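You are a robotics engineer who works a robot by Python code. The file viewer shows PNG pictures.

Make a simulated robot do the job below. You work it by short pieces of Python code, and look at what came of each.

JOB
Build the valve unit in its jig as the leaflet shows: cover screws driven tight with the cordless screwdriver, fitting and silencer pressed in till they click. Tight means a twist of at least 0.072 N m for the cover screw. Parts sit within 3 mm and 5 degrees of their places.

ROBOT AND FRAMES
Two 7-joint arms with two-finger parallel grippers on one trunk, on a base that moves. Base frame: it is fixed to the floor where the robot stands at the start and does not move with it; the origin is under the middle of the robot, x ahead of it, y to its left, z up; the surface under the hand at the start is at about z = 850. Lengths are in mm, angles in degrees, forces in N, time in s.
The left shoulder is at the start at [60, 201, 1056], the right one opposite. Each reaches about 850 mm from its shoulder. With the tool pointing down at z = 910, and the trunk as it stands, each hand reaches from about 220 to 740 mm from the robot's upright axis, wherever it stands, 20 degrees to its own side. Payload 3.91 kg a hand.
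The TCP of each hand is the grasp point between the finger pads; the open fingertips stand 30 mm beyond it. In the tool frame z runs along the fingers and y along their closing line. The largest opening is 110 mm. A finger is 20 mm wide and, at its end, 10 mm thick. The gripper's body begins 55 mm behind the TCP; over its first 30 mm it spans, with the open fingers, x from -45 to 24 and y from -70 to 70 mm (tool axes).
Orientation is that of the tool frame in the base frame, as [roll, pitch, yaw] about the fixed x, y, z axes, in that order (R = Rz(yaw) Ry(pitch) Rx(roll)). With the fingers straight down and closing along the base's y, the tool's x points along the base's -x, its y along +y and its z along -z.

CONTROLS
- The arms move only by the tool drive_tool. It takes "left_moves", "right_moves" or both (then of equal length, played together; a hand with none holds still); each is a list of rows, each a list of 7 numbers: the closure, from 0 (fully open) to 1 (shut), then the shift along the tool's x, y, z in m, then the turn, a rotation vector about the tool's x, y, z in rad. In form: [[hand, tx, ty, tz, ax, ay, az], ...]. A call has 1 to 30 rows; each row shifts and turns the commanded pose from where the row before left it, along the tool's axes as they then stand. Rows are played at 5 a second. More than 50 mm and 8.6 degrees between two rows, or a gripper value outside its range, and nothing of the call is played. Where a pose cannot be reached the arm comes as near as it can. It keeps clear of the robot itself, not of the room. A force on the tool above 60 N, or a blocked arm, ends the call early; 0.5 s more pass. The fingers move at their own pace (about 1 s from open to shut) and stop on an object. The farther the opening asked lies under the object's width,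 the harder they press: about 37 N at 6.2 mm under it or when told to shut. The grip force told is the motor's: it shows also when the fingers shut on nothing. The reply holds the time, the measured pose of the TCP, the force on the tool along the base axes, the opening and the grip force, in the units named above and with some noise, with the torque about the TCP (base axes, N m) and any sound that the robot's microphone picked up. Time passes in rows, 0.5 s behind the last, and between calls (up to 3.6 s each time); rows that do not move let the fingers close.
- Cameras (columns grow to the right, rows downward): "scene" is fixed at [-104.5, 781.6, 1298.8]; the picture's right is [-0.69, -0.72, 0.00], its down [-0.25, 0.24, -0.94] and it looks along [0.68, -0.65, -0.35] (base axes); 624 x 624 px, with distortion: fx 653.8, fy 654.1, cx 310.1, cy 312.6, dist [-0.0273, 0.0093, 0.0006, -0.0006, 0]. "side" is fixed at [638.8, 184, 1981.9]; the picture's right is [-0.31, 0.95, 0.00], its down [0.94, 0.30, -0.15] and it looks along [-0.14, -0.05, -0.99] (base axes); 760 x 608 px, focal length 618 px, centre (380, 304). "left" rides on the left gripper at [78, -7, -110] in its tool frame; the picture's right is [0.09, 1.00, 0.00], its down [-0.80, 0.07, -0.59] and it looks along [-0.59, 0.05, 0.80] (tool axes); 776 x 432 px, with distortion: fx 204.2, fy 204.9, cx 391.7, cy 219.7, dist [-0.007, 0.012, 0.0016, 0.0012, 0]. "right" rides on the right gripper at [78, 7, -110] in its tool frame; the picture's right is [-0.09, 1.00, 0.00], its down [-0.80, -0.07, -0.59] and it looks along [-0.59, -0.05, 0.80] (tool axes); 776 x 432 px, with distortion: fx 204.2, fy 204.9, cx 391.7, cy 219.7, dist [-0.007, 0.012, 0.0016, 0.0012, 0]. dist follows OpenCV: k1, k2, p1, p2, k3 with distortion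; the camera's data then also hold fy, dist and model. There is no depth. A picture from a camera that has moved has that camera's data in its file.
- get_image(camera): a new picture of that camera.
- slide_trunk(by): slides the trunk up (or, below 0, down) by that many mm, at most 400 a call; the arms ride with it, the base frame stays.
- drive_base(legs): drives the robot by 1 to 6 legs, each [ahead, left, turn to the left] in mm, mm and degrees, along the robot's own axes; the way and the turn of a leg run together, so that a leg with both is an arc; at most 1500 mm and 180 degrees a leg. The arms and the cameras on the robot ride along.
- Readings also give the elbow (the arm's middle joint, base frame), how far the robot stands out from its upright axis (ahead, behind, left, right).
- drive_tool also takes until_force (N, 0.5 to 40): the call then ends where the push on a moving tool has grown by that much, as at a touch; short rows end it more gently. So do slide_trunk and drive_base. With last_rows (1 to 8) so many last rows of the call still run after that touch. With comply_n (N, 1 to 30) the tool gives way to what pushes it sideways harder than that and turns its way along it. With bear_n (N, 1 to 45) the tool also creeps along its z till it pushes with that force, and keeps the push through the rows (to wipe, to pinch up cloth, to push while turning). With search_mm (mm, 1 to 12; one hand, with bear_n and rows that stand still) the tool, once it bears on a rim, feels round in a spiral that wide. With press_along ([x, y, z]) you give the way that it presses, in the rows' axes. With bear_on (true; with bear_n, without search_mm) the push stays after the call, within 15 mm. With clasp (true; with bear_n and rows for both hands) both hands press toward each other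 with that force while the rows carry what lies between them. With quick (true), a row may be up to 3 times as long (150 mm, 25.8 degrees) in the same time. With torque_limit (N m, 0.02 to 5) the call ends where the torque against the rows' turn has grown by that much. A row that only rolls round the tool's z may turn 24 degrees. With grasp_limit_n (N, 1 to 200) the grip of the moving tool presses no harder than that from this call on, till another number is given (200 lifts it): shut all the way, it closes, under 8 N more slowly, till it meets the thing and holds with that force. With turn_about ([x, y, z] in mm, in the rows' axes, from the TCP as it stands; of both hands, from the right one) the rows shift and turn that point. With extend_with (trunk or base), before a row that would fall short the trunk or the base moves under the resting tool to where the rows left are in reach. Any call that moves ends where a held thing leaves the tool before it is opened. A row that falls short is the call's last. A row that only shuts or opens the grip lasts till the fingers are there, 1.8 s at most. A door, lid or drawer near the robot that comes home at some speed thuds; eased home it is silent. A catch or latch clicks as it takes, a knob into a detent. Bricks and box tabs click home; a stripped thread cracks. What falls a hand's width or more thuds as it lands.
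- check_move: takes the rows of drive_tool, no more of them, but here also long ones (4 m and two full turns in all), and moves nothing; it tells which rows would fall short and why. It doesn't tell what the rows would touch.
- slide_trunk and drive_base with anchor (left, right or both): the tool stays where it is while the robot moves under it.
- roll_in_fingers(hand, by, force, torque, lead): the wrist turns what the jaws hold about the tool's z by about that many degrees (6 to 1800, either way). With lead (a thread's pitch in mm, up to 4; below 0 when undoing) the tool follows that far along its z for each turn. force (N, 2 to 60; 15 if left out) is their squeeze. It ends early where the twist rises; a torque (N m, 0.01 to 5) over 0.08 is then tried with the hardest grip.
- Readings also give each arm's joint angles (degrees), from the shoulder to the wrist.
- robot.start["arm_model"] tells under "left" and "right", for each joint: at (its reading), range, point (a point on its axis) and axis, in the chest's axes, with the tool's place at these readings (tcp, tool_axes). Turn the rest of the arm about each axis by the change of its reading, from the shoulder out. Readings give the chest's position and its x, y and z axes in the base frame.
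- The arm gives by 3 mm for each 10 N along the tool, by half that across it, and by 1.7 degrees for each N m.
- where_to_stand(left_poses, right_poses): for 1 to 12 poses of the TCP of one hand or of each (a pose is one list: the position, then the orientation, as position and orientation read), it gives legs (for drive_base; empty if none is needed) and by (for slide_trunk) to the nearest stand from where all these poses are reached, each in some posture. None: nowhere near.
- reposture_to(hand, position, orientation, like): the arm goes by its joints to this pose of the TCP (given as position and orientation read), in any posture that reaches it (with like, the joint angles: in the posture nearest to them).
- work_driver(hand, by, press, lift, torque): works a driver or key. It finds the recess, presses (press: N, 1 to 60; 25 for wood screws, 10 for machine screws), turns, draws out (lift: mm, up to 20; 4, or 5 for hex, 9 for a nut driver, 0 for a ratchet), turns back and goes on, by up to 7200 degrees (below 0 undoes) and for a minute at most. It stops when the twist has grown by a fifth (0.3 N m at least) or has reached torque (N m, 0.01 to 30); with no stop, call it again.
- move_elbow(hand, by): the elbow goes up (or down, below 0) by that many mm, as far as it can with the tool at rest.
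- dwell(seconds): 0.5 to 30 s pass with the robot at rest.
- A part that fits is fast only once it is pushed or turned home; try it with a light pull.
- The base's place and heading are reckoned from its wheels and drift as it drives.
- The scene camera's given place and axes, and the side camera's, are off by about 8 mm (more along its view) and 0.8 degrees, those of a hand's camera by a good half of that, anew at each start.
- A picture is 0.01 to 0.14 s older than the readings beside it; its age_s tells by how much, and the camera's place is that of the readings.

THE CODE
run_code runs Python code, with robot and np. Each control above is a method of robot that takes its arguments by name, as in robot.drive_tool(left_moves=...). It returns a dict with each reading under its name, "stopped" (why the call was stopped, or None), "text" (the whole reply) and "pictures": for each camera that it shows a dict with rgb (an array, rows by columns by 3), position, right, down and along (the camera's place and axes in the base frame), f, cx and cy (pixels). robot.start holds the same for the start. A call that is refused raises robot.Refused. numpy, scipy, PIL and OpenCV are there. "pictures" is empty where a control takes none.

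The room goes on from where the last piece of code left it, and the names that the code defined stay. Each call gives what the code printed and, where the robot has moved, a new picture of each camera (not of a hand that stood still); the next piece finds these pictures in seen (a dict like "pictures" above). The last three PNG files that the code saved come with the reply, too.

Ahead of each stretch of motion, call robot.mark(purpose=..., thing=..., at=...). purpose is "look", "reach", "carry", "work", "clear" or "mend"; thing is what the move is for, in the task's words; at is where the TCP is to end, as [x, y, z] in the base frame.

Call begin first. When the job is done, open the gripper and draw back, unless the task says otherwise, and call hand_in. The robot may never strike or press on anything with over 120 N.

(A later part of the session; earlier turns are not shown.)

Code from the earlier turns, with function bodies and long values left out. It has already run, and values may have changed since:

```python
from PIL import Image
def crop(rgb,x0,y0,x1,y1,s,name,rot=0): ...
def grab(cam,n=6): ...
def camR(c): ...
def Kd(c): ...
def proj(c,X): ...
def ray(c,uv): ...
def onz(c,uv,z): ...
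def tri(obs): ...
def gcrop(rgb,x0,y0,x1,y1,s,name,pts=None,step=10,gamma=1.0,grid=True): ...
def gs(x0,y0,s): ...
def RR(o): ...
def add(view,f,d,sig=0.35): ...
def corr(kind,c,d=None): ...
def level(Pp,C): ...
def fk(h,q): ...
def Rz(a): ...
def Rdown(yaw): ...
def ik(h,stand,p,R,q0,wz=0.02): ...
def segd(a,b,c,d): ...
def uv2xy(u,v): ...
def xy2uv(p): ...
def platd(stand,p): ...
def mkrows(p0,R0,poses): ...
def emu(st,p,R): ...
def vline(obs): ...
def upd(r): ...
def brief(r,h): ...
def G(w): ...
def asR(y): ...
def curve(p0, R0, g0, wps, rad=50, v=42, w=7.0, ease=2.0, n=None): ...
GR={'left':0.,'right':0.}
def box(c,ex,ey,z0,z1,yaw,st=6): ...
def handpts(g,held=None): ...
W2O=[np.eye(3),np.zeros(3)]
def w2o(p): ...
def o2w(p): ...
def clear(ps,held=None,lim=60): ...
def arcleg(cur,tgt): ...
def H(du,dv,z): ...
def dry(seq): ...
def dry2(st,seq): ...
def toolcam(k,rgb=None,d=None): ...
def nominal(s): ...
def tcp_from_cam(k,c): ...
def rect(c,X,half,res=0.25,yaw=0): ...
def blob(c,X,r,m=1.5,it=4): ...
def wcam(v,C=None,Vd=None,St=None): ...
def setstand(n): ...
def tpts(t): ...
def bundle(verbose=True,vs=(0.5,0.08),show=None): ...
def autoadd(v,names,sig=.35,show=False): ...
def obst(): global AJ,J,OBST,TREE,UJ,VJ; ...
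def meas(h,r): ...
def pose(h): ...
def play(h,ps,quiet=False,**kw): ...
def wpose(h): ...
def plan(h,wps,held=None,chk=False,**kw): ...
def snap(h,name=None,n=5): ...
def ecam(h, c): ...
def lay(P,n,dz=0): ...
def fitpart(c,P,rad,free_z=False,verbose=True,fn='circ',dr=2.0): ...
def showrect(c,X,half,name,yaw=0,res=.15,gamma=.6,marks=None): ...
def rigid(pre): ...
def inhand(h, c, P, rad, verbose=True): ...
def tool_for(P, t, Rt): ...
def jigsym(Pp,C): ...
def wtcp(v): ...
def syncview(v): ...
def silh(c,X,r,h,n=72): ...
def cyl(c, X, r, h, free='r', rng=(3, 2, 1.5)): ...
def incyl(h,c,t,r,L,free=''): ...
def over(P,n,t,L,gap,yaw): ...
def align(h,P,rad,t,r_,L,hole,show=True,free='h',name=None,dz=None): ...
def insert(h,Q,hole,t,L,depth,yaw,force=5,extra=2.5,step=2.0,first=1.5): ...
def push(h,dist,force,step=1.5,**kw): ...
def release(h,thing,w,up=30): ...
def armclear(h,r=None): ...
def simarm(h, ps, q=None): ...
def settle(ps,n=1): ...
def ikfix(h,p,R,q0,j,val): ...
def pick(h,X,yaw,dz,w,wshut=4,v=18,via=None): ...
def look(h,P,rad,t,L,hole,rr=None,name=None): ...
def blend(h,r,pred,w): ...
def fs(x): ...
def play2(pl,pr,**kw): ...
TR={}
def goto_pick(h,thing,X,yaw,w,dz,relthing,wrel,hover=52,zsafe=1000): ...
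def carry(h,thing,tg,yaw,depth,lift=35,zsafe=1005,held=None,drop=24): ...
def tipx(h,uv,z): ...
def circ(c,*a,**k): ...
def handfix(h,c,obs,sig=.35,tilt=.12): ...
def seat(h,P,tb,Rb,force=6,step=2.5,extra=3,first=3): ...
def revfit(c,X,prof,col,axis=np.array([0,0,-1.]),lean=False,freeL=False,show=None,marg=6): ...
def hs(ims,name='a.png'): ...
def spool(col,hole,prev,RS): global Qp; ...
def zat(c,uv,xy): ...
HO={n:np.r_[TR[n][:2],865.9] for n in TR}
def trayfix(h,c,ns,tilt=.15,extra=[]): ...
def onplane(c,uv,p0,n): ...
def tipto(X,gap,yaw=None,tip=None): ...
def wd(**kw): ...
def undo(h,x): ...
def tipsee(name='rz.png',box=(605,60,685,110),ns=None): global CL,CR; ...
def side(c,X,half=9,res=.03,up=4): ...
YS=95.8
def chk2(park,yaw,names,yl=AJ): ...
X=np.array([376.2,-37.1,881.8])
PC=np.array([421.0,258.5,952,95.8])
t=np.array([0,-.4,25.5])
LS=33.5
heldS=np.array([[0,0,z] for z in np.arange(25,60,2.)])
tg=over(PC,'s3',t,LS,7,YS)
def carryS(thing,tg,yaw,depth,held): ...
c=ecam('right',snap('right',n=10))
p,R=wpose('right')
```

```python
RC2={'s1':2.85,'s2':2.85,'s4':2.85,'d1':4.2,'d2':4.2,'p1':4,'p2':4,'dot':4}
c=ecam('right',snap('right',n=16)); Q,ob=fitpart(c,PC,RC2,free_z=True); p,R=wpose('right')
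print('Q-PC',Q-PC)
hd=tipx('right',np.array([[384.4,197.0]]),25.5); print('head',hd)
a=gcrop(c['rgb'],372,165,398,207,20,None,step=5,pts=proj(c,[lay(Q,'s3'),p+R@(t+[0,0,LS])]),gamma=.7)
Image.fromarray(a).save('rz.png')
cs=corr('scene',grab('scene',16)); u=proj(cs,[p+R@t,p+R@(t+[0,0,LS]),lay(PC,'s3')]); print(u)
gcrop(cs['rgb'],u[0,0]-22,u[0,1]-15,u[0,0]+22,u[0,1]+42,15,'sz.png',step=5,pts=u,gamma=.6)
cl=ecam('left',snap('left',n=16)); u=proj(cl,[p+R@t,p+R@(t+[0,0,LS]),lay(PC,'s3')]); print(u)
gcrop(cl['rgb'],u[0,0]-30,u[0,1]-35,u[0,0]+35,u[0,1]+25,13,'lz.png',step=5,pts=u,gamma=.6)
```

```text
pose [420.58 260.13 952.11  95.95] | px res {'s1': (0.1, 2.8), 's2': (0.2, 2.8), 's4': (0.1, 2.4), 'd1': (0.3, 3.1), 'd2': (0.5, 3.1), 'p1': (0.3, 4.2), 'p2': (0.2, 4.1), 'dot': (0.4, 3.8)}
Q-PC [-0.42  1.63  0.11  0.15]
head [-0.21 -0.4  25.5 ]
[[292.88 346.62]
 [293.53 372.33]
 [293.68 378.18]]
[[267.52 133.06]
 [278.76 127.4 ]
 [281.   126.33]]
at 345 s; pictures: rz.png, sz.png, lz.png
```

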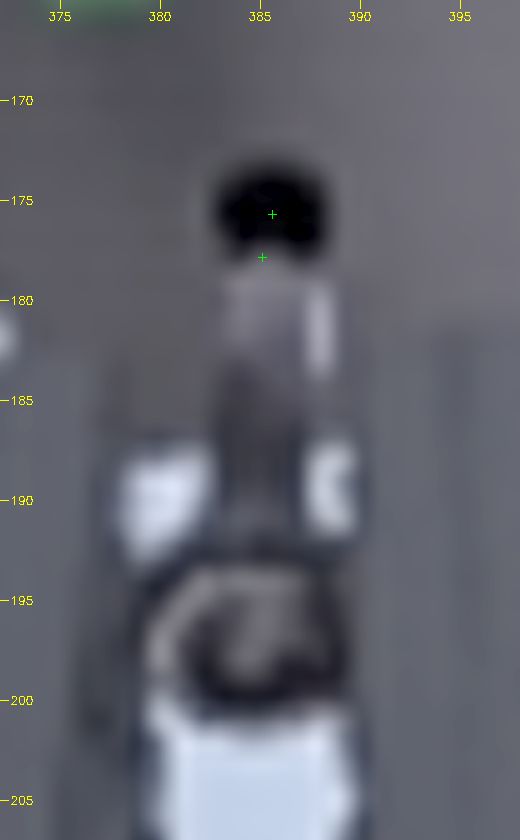

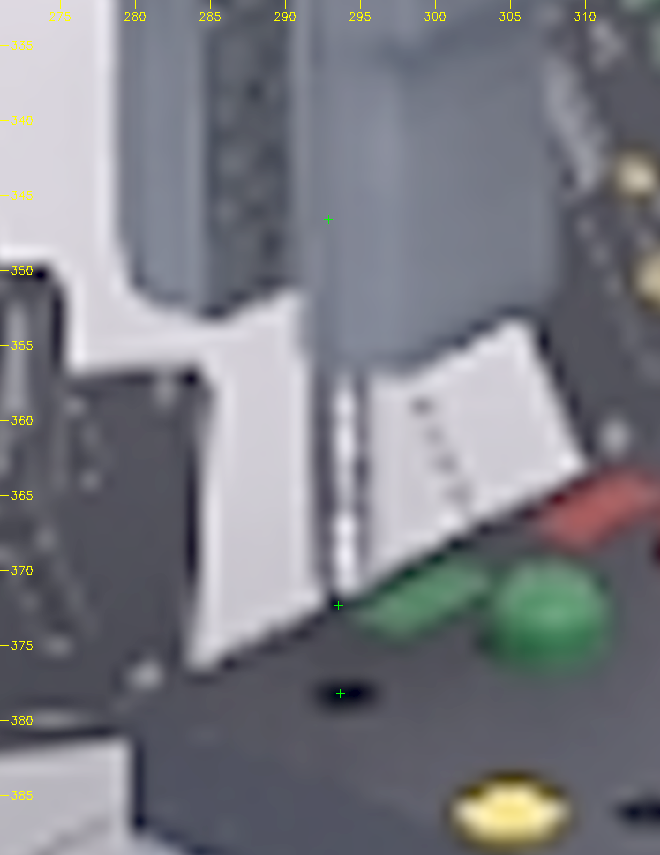

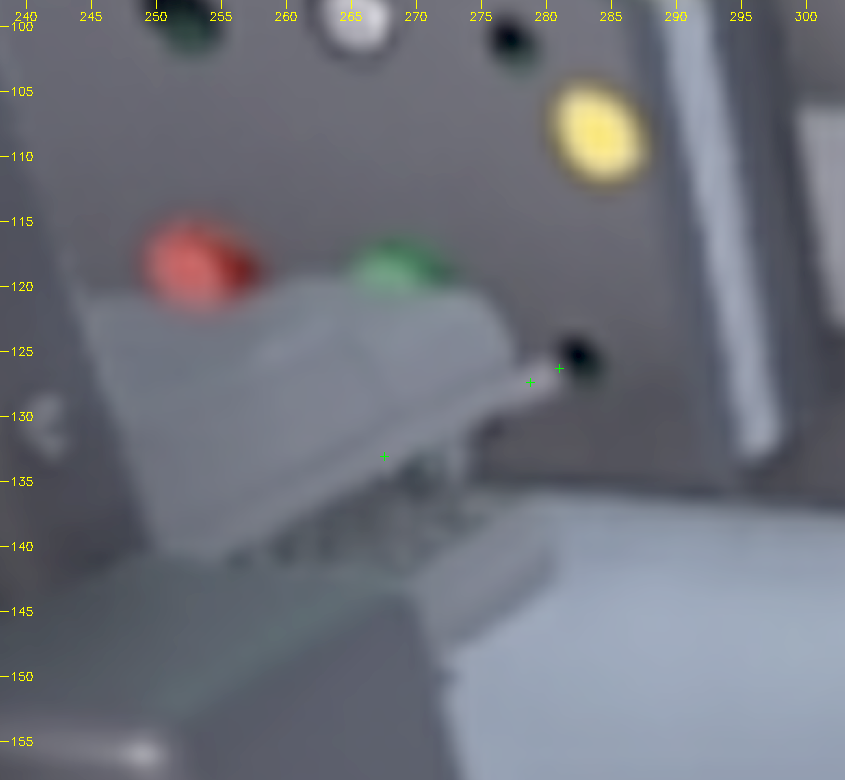

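```python
def insertS(Q,hole,tt,L,depth=26.5,yaw=YS,side=np.array([-.4,0,0]),force=4,lean=np.zeros(3)):
    h='right'; g=GR[h]; tg=over(Q,hole,tt,L,0,yaw); p=wpose(h)[0]; gap=p[2]-tg[2]
    print('shift',tg[:2]-p[:2],'gap %.1f'%gap)
    zs=[min(gap,max(1.5,gap/2)),min(gap,1.5),0.2,-1.2,-3]+list(np.arange(-6,-depth+5,-3.2))+list(np.arange(-depth+4.5,-depth-.1,-1.5))
    ps=[(w2o(tg+[0,0,z]+(side+lean)*np.clip((-z-3)/15,0,1)),W2O[0]@Rdown(yaw),g) for z in zs]
    r=play(h,ps,until_force=force); print('depth %.1f'%(tg[2]-wpose(h)[0][2]))
    return r,tg
r,tg0=insertS(Q,'s3',np.array([-1.2,-.4,25.5]),33,lean=np.array([0,.4,0]))
c=ecam('right',snap('right',n=10)); p,R=wpose('right')
gcrop(c['rgb'],355,150,415,230,10,'rz.png',step=5,gamma=.7)
cs=corr('scene',grab('scene',10)); gcrop(cs['rgb'],265,345,335,400,12,'sz.png',step=5,gamma=.6)
```

```text
shift [-0.38  0.25] gap 8.3
stopped: stopped in row 10 (right hand): the force on the tool changed by as much as was asked; the commanded pose now lies on the row's line, as far along as the tool got | t 347.3 | pos [430.8 311.3 999.1] ori [-179.8   -0.2  -84. ] F [0.4 1.  0.5] T [-0.02, 0.01, 0.01] w 7.7 gf 27.2
   q [-48.1, 64.3, 17.0, 79.1, -30.5, 59.6, -29.9] elbow [321.2, 66.8, 1359.3] chest [72.4, 159.5, 1146.0]
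    right joints allow a turn about the tool's z of: [250.0, -160.0] / stopped in row 10 (right hand): the force on the tool changed by as much as was asked; the commanded pose now lies on the row's line, as far along as the tool got
depth 11.5
at 347 s; pictures: scene, right, side, rz.png, sz.png
```

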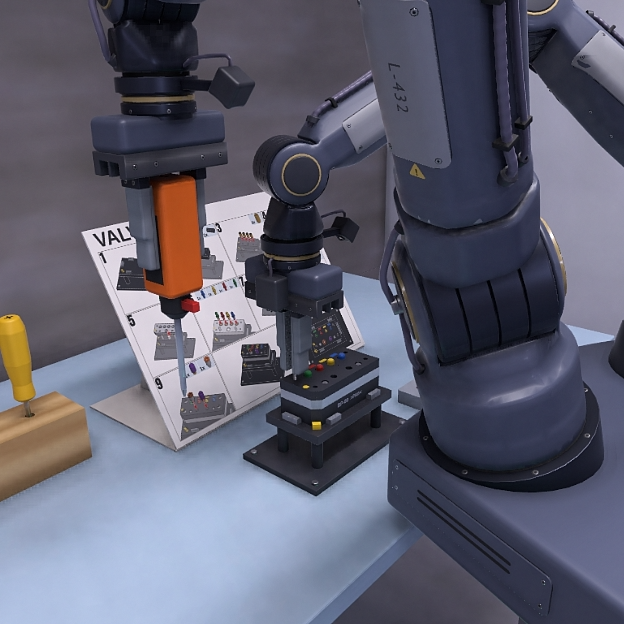

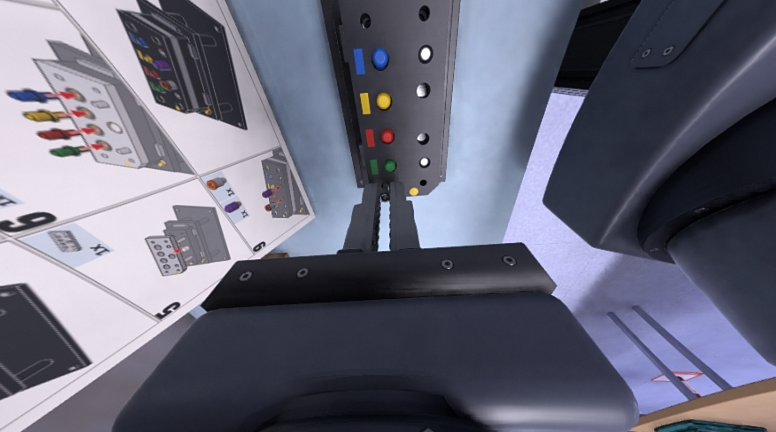

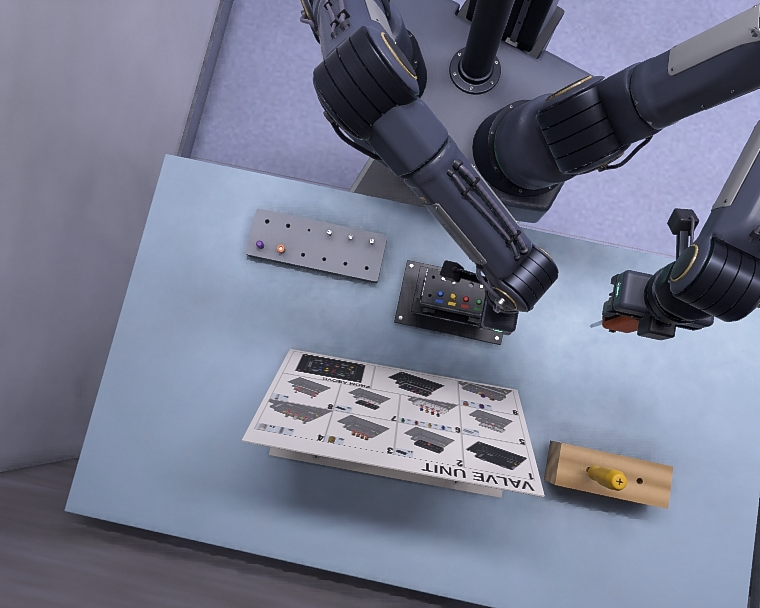

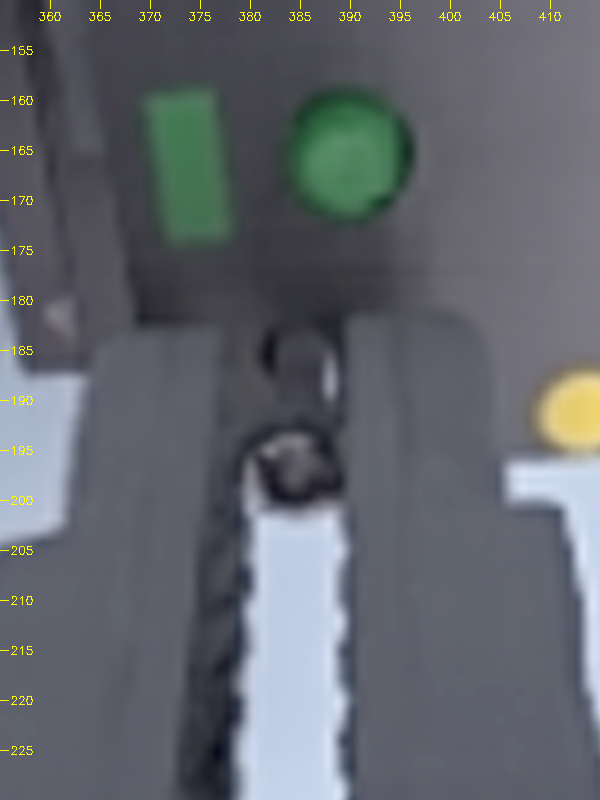

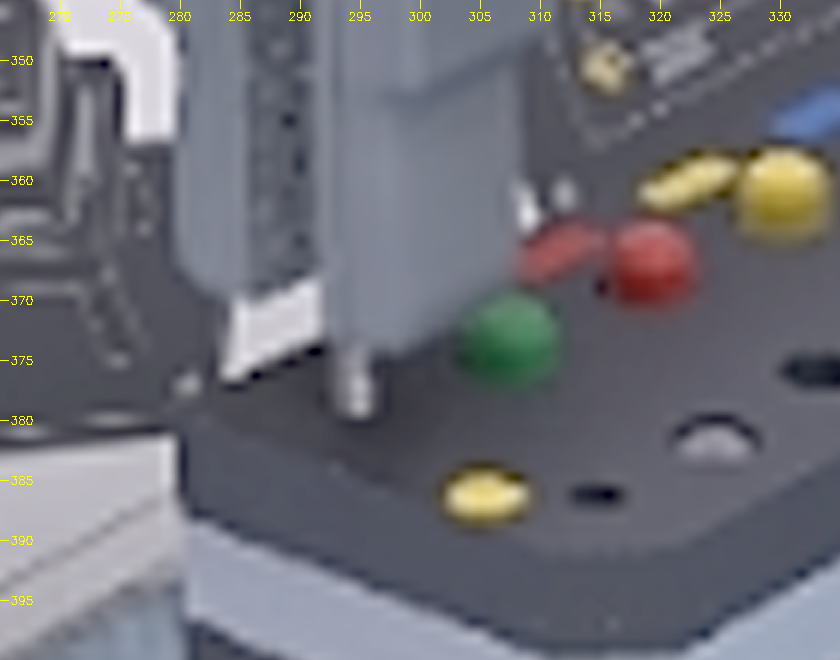

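```python
c=ecam('right',snap('right',n=16)); Q,ob=fitpart(c,Q,RC2,free_z=True); p,R=wpose('right')
print('hole in tool',R.T@(lay(Q,'s3')-p),'head',tipx('right',np.array([[384.3,196.8]]),25.5))
gcrop(c['rgb'],372,175,398,207,24,'rz.png',step=5,pts=proj(c,[lay(Q,'s3')]),gamma=.6)
for k in ('s1','s2'):
    u=proj(c,lay(Q,k))[0]; globals()['im'+k]=gcrop(c['rgb'],u[0]-12,u[1]-12,u[0]+12,u[1]+12,20,None,gamma=.5,grid=False,pts=proj(c,[lay(Q,k),lay(Q,k,-14),lay(Q,k,-24)]))
Image.fromarray(np.hstack([ims1[:470,:470],ims2[:470,:470]])).save('h.png')
```

```text
pose [419.44 260.55 953.55  96.19] | px res {'s1': (0.1, 2.9), 's2': (0.1, 2.8), 's4': (0.2, 2.5), 'd1': (0.4, 3.0), 'd2': (0.7, 3.1), 'p1': (0.2, 4.3), 'p2': (0.2, 4.2), 'dot': (0.5, 3.8)}
hole in tool [-0.6  -0.88 45.55] head [-0.03 -0.46 25.5 ]
at 347 s; pictures: rz.png, h.png
```

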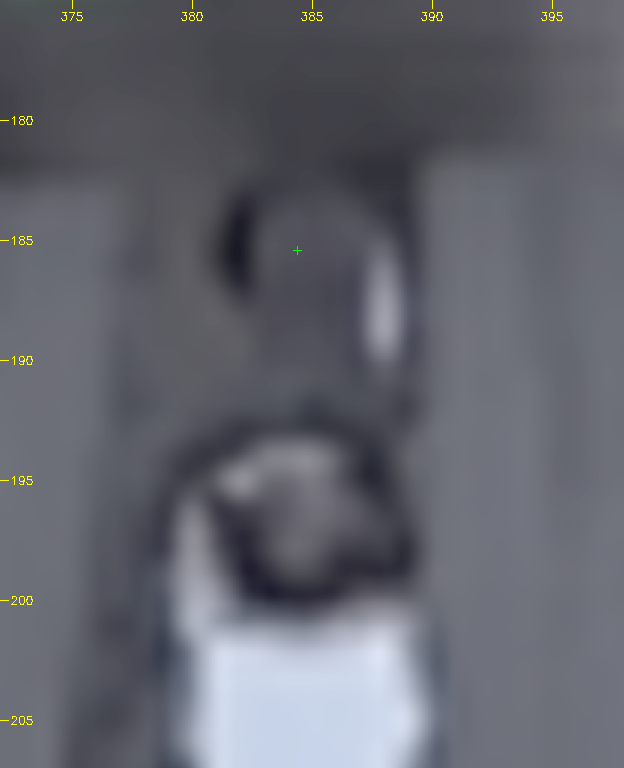

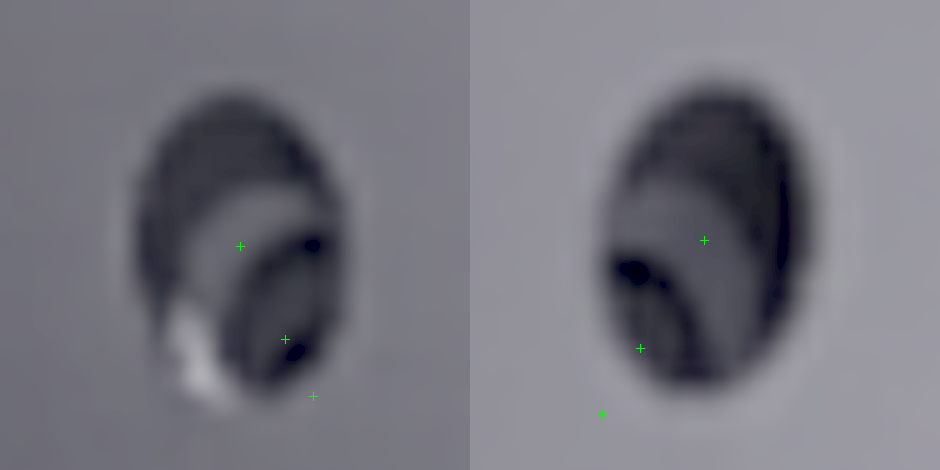

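```python
p,R=wpose('right'); g=GR['right']
d=np.array([.45,-.5,0])
zs=[0.3,0,-1.2,-2.6,-4.5,-6.5,-8.5,-10,-11.5,-13,-14]
robot.mark(purpose='carry',thing='cover screw',at=list(map(float,w2o(p-[0,0,11]))))
ps=[(w2o(p+d+[0,0,z]),W2O[0]@R,g) for z in zs]
r=play('right',ps,until_force=4)
c=ecam('right',snap('right',n=16)); Q,ob=fitpart(c,Q,RC2,free_z=True); p,R=wpose('right')
print('hole in tool',R.T@(lay(Q,'s3')-p),'head',tipx('right',np.array([[384.3,196.8]]),25.5))
gcrop(c['rgb'],372,175,398,207,20,'rz.png',step=5,pts=proj(c,[lay(Q,'s3')]),gamma=.6)
cs=corr('scene',grab('scene',10)); gcrop(cs['rgb'],265,345,335,400,12,'sz.png',step=5,gamma=.6)
```

```text
stopped: stopped in row 11 (right hand): the force on the tool changed by as much as was asked; the commanded pose now lies on the row's line, as far along as the tool got | t 350.1 | pos [433.1 310.8 986.3] ori [-179.8   -0.1  -84. ] F [ 0.2  3.1 -0.4] T [0.05, -0.06, 0.01] w 7.7 gf 27.0
   q [-47.8, 65.3, 16.5, 79.6, -31.0, 57.9, -29.7] elbow [322.6, 67.8, 1357.3] chest [72.5, 159.8, 1146.0]
    right joints allow a turn about the tool's z of: [250.0, -160.0] / stopped in row 11 (right hand): the force on the tool changed by as much as was asked; the commanded pose now lies on the row's line, as far along as the tool got
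pose [420.39 260.68 953.04  96.25] | px res {'s1': (0.4, 2.9), 's2': (0.4, 3.0), 's4': (0.1, 2.6), 'd1': (0.5, 2.9), 'd2': (0.9, 3.0), 'p1': (0.2, 4.2), 'p2': (0.1, 4.1), 'dot': (0.4, 3.7)}
hole in tool [-1.39  0.47 33.26] head [-0.03 -0.46 25.5 ]
at 350 s; pictures: scene, right, side, rz.png, sz.png
```

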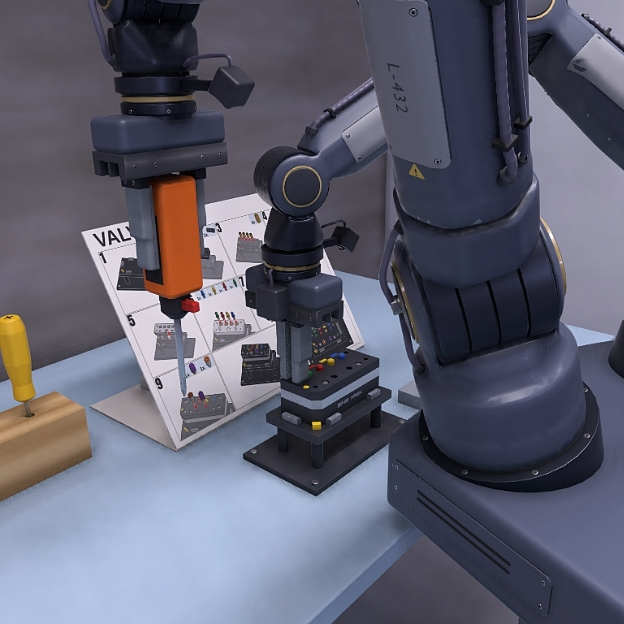

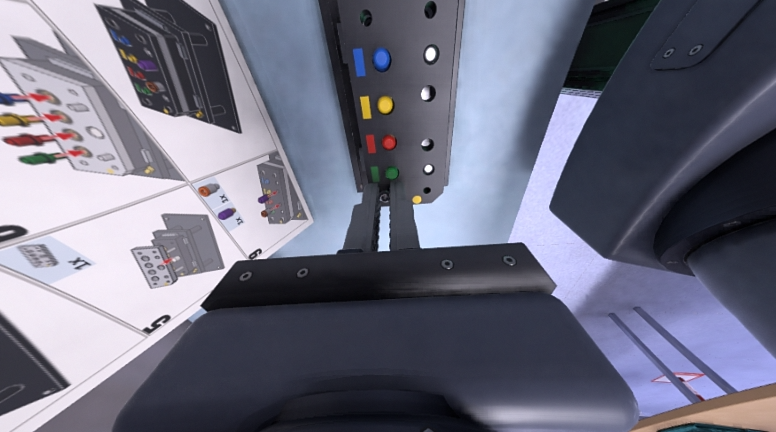

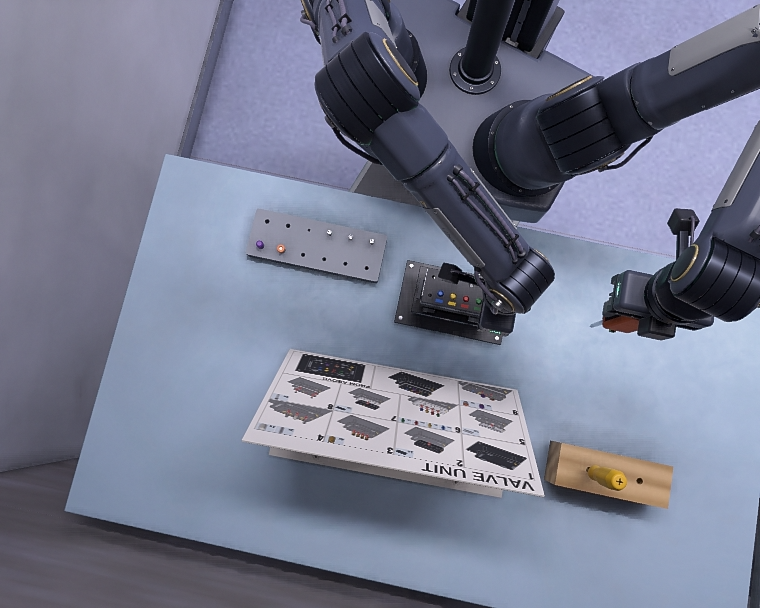

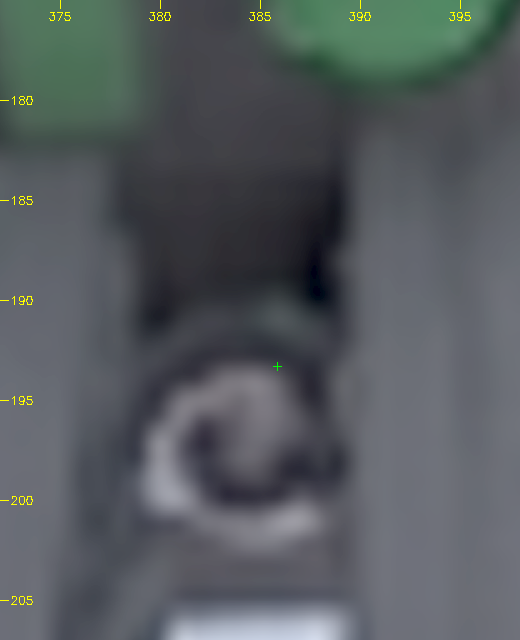

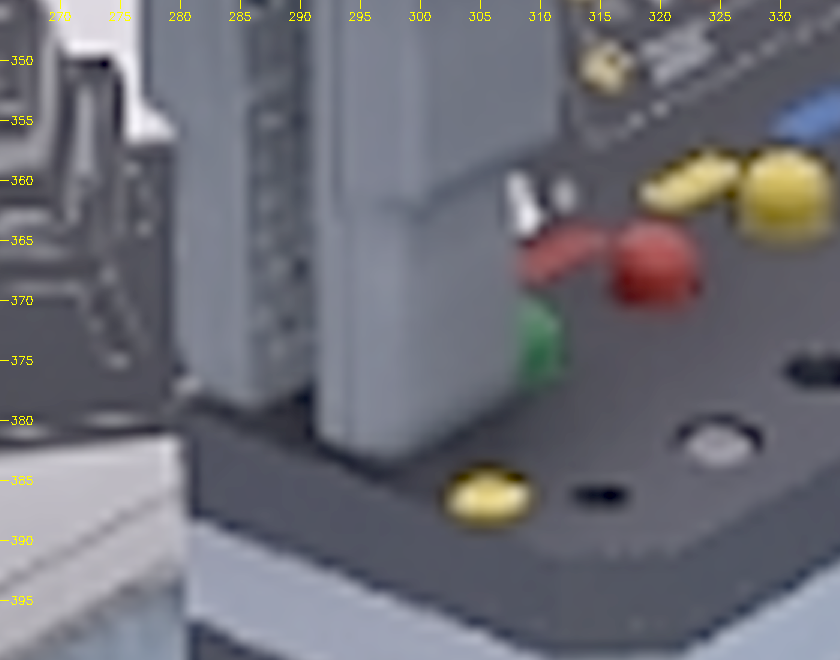

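```python
def next_screw(X,thing='cover screw',yaw=YS,w=20,hover=50,dz=24,wrel=15,nudge=np.zeros(3),rel='cover screw'):
    h='right'; p0,R0=wpose(h); y0=np.degrees(np.arctan2(-R0[1,0],-R0[0,0]))
    robot.mark(purpose='clear',thing=rel,at=list(map(float,w2o(p0+[0,0,30]))))
    play(h,[(pose(h)[0]+nudge,pose(h)[1],G(wrel))]*2,quiet=True)
    robot.mark(purpose='reach',thing=thing,at=list(map(float,w2o(X+[0,0,dz]))))
    p0=wpose(h)[0]; d=X[:2]-p0[:2]; u=d/np.linalg.norm(d)
    W=[(np.r_[p0[:2],p0[2]+38],y0,GR[h],16),(np.r_[p0[:2]+u*((p0[1]-150)/-u[1]),p0[2]+36],(y0+yaw)/2,G(w),40),(np.r_[X[:2]-u*12,X[2]+hover+28],yaw,G(w),25),(X+[0,0,hover],yaw,G(w))]
    return play(h,settle(plan(h,W)))
r=next_screw(TR['sc3'],nudge=np.array([0,.6,0]))
c=trayfix('right',ecam('right',snap('right',n=10)),['pin1','pin2','yellow','green'])
gcrop(c['rgb'],370,160,410,230,10,'rz.png',step=5,pts=proj(c,[TR['sc3'],HO['sc3'],TR['sc2']]))
cs=corr('scene',grab('scene',10)); gcrop(cs['rgb'],265,345,335,400,12,'sz.png',step=5,gamma=.6,pts=proj(cs,[lay(PC,'s3'),lay(PC,'s3',8)]))
```

```text
11 rows; clear {'jig': (11, 0), 'tray': (12, 10), 'table': (55, 10)}
stopped: None | t 353.7 | pos [374.6   0.7 932.9] ori [179.7   0.1 -84.1] F [-0.3 -0.6  0.7] T [0.02, 0.02, 0.0] w 19.6 gf 0.1
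   q [-17.8, 40.2, 3.4, 126.8, -47.2, 28.9, -43.0] elbow [282.4, -122.4, 1414.6] chest [72.5, 159.3, 1145.6]
    right joints allow a turn about the tool's z of: [320.0, -150.0]
hand fix [-0.25 -0.98 -3.14  0.07 -0.01  0.25] res [ 0.9 -1.1 -0.5  0.3  0.2  0.  -0.2  0.2]
at 354 s; pictures: scene, right, side, rz.png, sz.png
```

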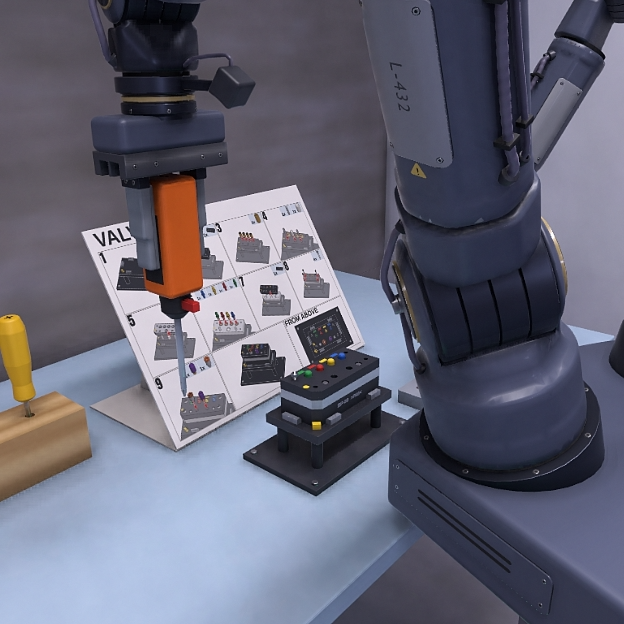

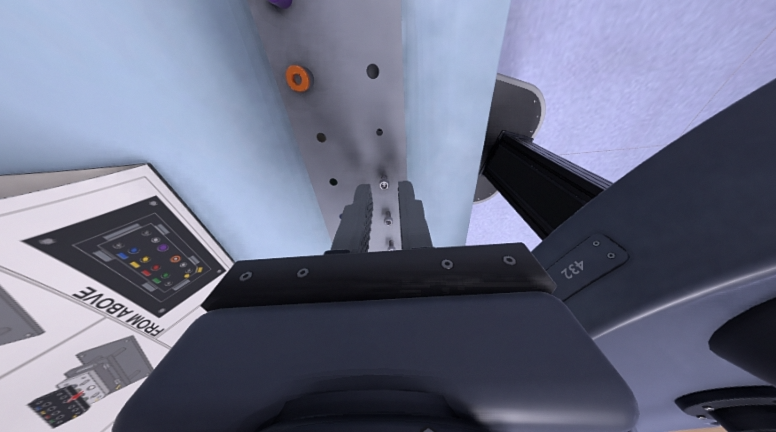

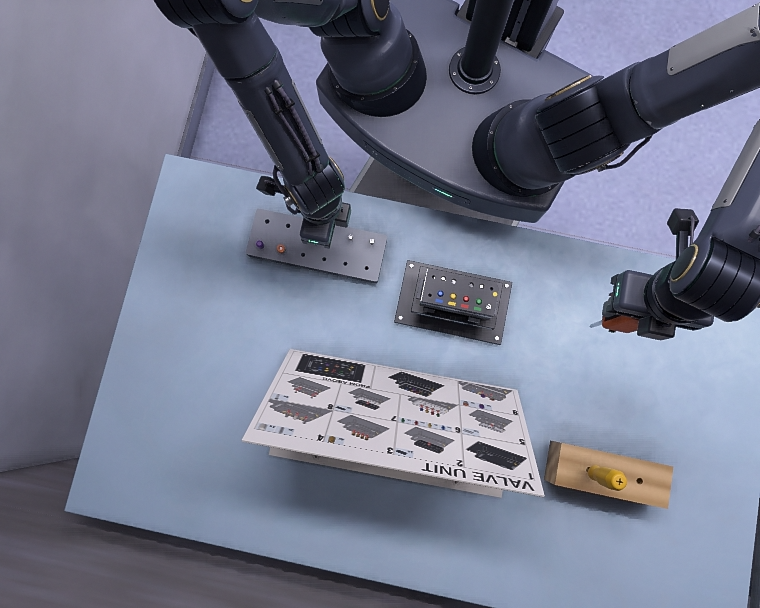

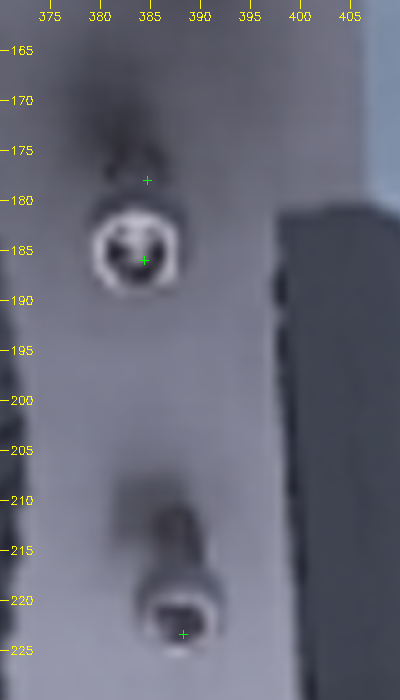

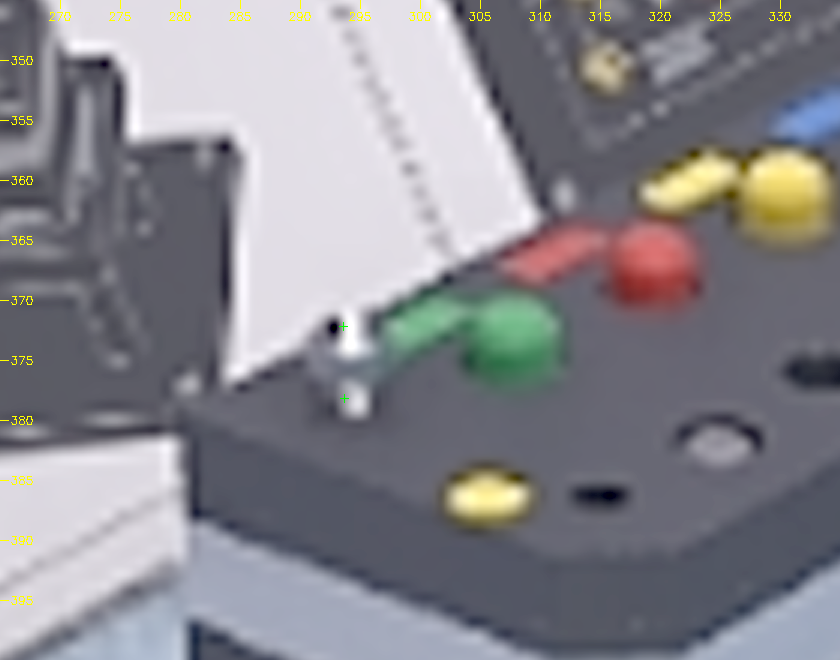

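```python
undo('right',[-0.25,-0.98,-3.14,0.07,-0.01,0.25])
def trayfix2(h,ns):
    c=ecam(h,snap(h,n=10)); ob=[]
    for n in ns:
        rr=4.3 if 'pin' in n else 2.8 if 'sc' in n else 3.6
        o=blob(c,HO[n],rr,m=3.5,it=6); o=blob(c,o[1],rr,m=1.5); ob.append((HO[n],o[0]))
    handfix(h,c,ob,sig=.3,tilt=.15); return ecam(h,c)
c=trayfix2('right',['pin1','sc4','yellow','green'])
Xh=onz(c,np.array([[383.5,185.0]]),881.8); print(Xh,TR['sc3'],wpose('right')[0])
if np.linalg.norm(Xh-TR['sc3'])<1.5:
    X=(Xh+TR['sc3'])/2-[.4,0,0]
    r=pick('right',X,YS,23.5,20,wshut=4)
    c=trayfix2('right',['pin1','sc4','yellow','green']); p,R=wpose('right'); print(p,R.T@(TR['sc3']-p))
    gcrop(c['rgb'],365,170,405,215,16,'rz.png',step=5,pts=proj(c,[TR['sc3'],HO['sc3']]),gamma=.7)
```

```text
hand fix [-0.77 -1.4  -0.86 -0.02  0.02  0.02] res [-0.1 -0.2  0.   0.1  0.3  0.2 -0.2 -0.2]
[372.79   2.67 881.8 ] [372.51   2.97 881.83] [371.25   0.15 931.72]
4 rows; clear {'tray': (1, 2), 'table': (28, 3)}
stopped: None | t 355.8 | pos [374.    4.3 906.9] ori [-180.     0.3  -84. ] F [0.2 0.8 0. ] T [-0.02, -0.02, 0.0] w 8.0 gf 27.7
   q [-20.2, 45.5, -0.6, 126.3, -51.3, 23.4, -38.7] elbow [307.9, -104.7, 1398.7] chest [72.5, 159.4, 1145.7]
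    right joints allow a turn about the tool's z of: [320.0, -150.0]
hand fix [ 0.4   0.43 -0.86 -0.01  0.01  0.02] res [-0.1 -0.1  0.   0.1  0.3  0.3 -0.3 -0.3]
[372.29   3.85 905.01] [ 0.93 -0.13 23.18]
at 356 s; pictures: scene, right, side, rz.png
```

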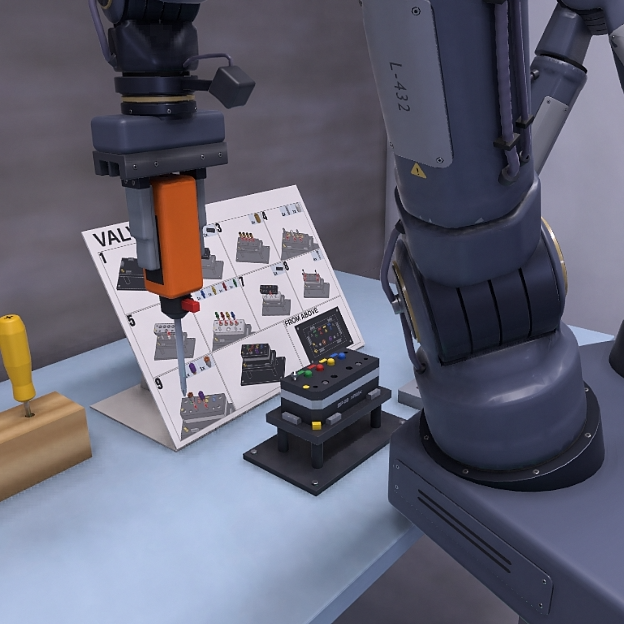

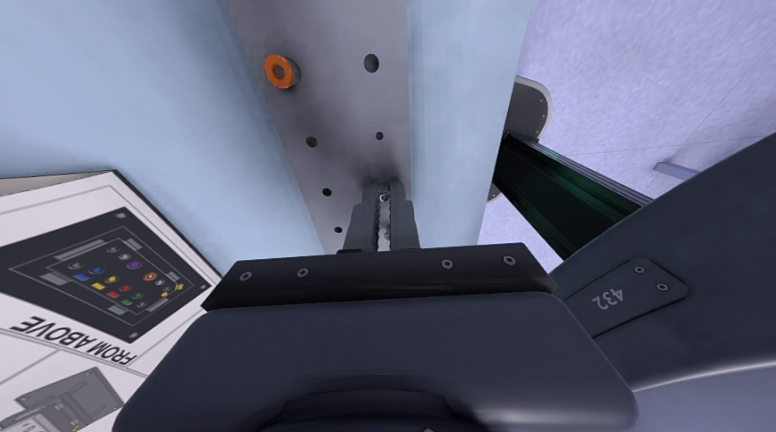

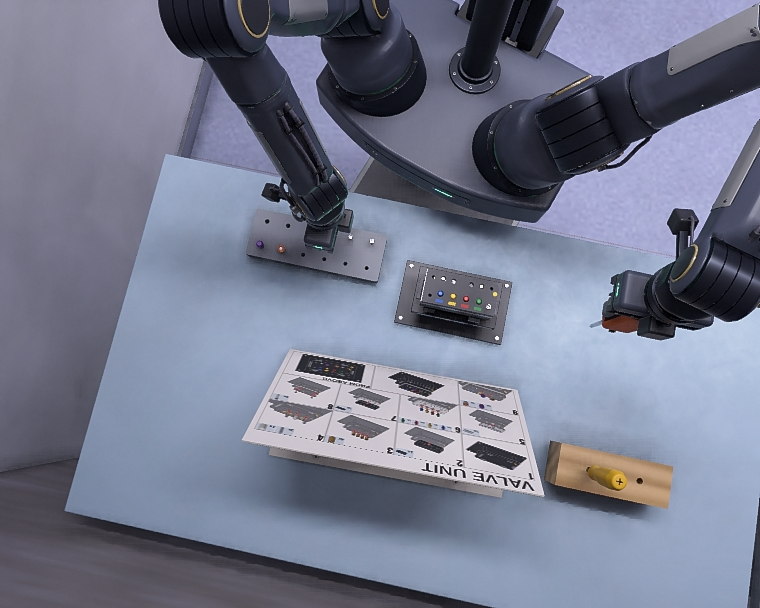

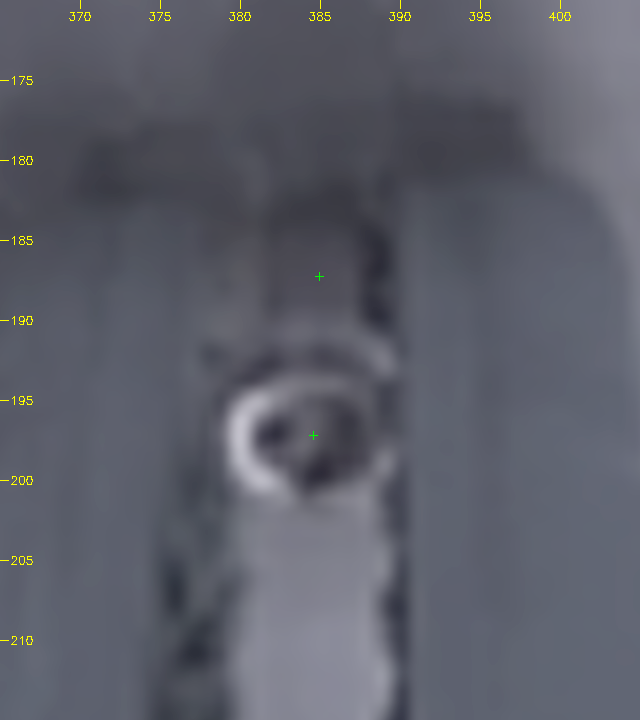

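```python
t=np.array([.9,-.4,23.2]); LS=33.0
PCr=np.array([420.6,260.0,952.3,96.0])
def atHole(hole,t,RCx):
    global Q,c
    c=ecam('right',snap('right',n=16)); Q,ob=fitpart(c,PCr,RCx,free_z=True); p,R=wpose('right')
    print('hole in tool',R.T@(lay(Q,hole)-p),'tip model',t+[0,0,LS],'px',proj(c,[lay(Q,hole),p+R@(t+[0,0,LS])]))
    a=gcrop(c['rgb'],372,165,398,207,18,None,step=5,pts=proj(c,[lay(Q,hole),p+R@(t+[0,0,LS]),p+R@t]),gamma=.7)
    cs=corr('scene',grab('scene',16)); sh=PC[:3]-Q[:3]; u=proj(cs,[p+R@t+sh,p+R@(t+[0,0,LS])+sh,lay(PC,hole)]); print(u)
    b=gcrop(cs['rgb'],u[2,0]-15,u[2,1]-32,u[2,0]+15,u[2,1]+10,18,None,step=5,pts=u,gamma=.6)
    n=min(len(a),len(b)); Image.fromarray(np.hstack([a[:n],b[:n]])).save('rz.png')
tg=over(PCr,'s4',t,LS,6,YS)
r=carryS('cover screw',tg,YS,30,heldS)
atHole('s4',t,{k:v for k,v in RC2.items() if k not in('s4','dot')})
```

```text
14 rows; clear {'tray': (1, 0), 'table': (7, 0), 'jig': (4, 13)}
stopped: None | t 359.2 | pos [ 401.6  310.7 1014.3] ori [179.8   0.  -84. ] F [-0.5 -0.6 -0.3] T [0.05, 0.0, -0.01] w 7.9 gf 27.5
   q [-49.6, 60.4, 18.2, 84.2, -29.7, 59.2, -26.7] elbow [304.1, 57.8, 1380.4] chest [71.5, 160.4, 1146.0]
    right joints allow a turn about the tool's z of: [250.0, -160.0]
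pose [420.33 260.25 951.05  96.43] | px res {'s1': (0.4, 3.0), 's2': (0.2, 2.9), 'd1': (0.1, 3.0), 'd2': (0.3, 3.1), 'p1': (0.6, 4.1), 'p2': (1.1, 3.3)}
hole in tool [ 2.03  0.94 63.31] tip model [ 0.9 -0.4 56.2] px [[386.47 173.59]
 [384.97 178.25]]
[[312.51 354.75]
 [312.84 380.59]
 [313.94 385.95]]
at 359 s; pictures: scene, right, side, rz.png
```

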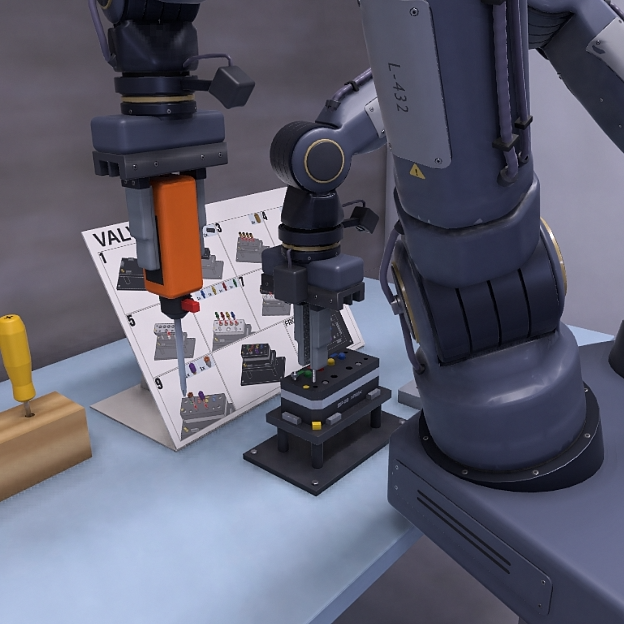

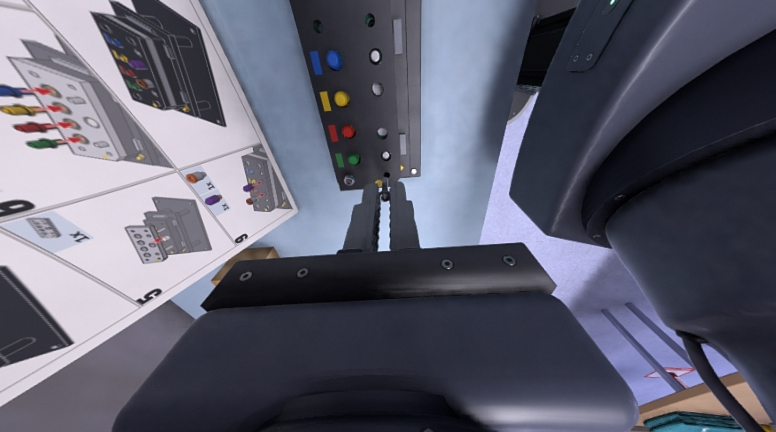

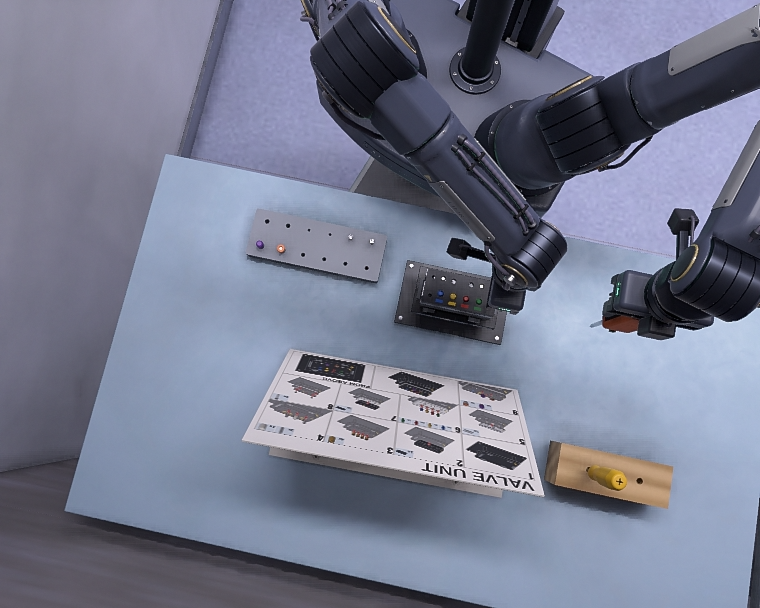

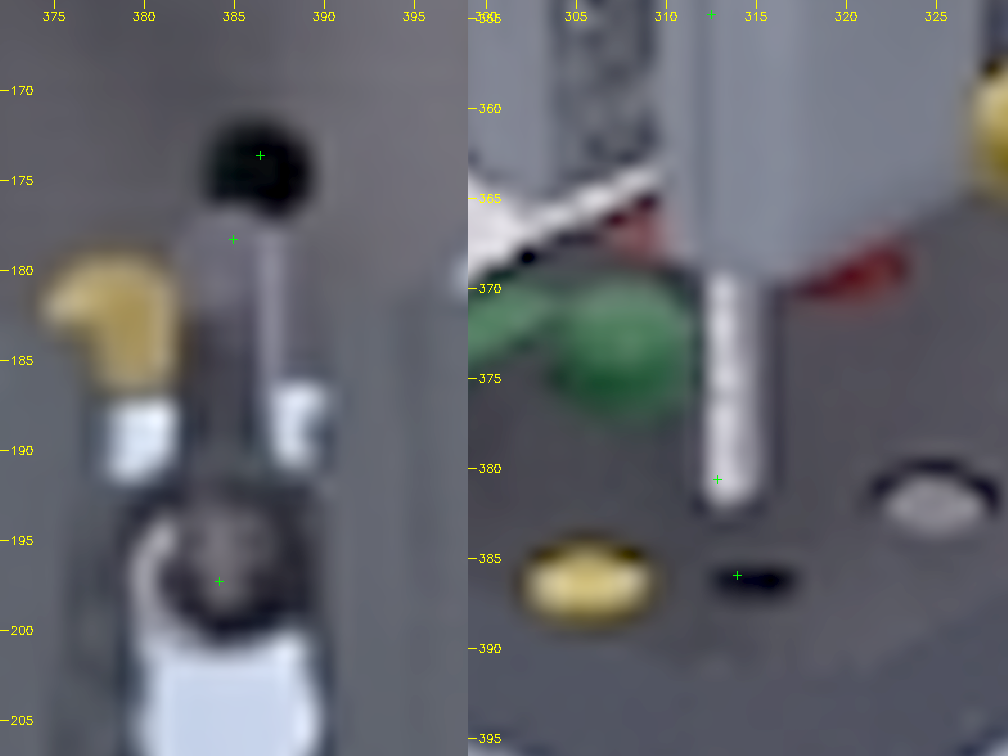

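```python
p,R=wpose('right'); g=GR['right']
d=R@np.array([.8,1.35,0])
ps=[(w2o(p+d*f+[0,0,z]),W2O[0]@Rdown(YS),g) for f,z in [(.6,-1.5),(1,-3.2),(1,-4)]]
r=play('right',ps,until_force=4)
atHole('s4',t,{k:v for k,v in RC2.items() if k not in('s4','dot','p2')})
```

```text
stopped: None | t 359.9 | pos [ 400.2  308.7 1010.9] ori [179.8   0.  -84. ] F [-0.6  0.5  0.4] T [0.0, -0.02, 0.01] w 7.9 gf 27.7
   q [-49.6, 60.5, 18.1, 84.7, -29.8, 58.6, -26.4] elbow [304.1, 57.8, 1380.4] chest [71.5, 160.4, 1146.0]
    right joints allow a turn about the tool's z of: [250.0, -160.0]
pose [420.57 260.41 951.03  96.36] | px res {'s1': (0.2, 3.0), 's2': (0.3, 2.9), 'd1': (0.2, 3.1), 'd2': (0.1, 3.1), 'p1': (0.2, 3.6)}
hole in tool [ 0.9  -0.69 59.52] tip model [ 0.9 -0.4 56.2] px [[384.7  176.68]
 [384.97 178.25]]
[[314.21 357.81]
 [314.51 383.55]
 [313.94 385.95]]
at 360 s; pictures: scene, right, side, rz.png
```

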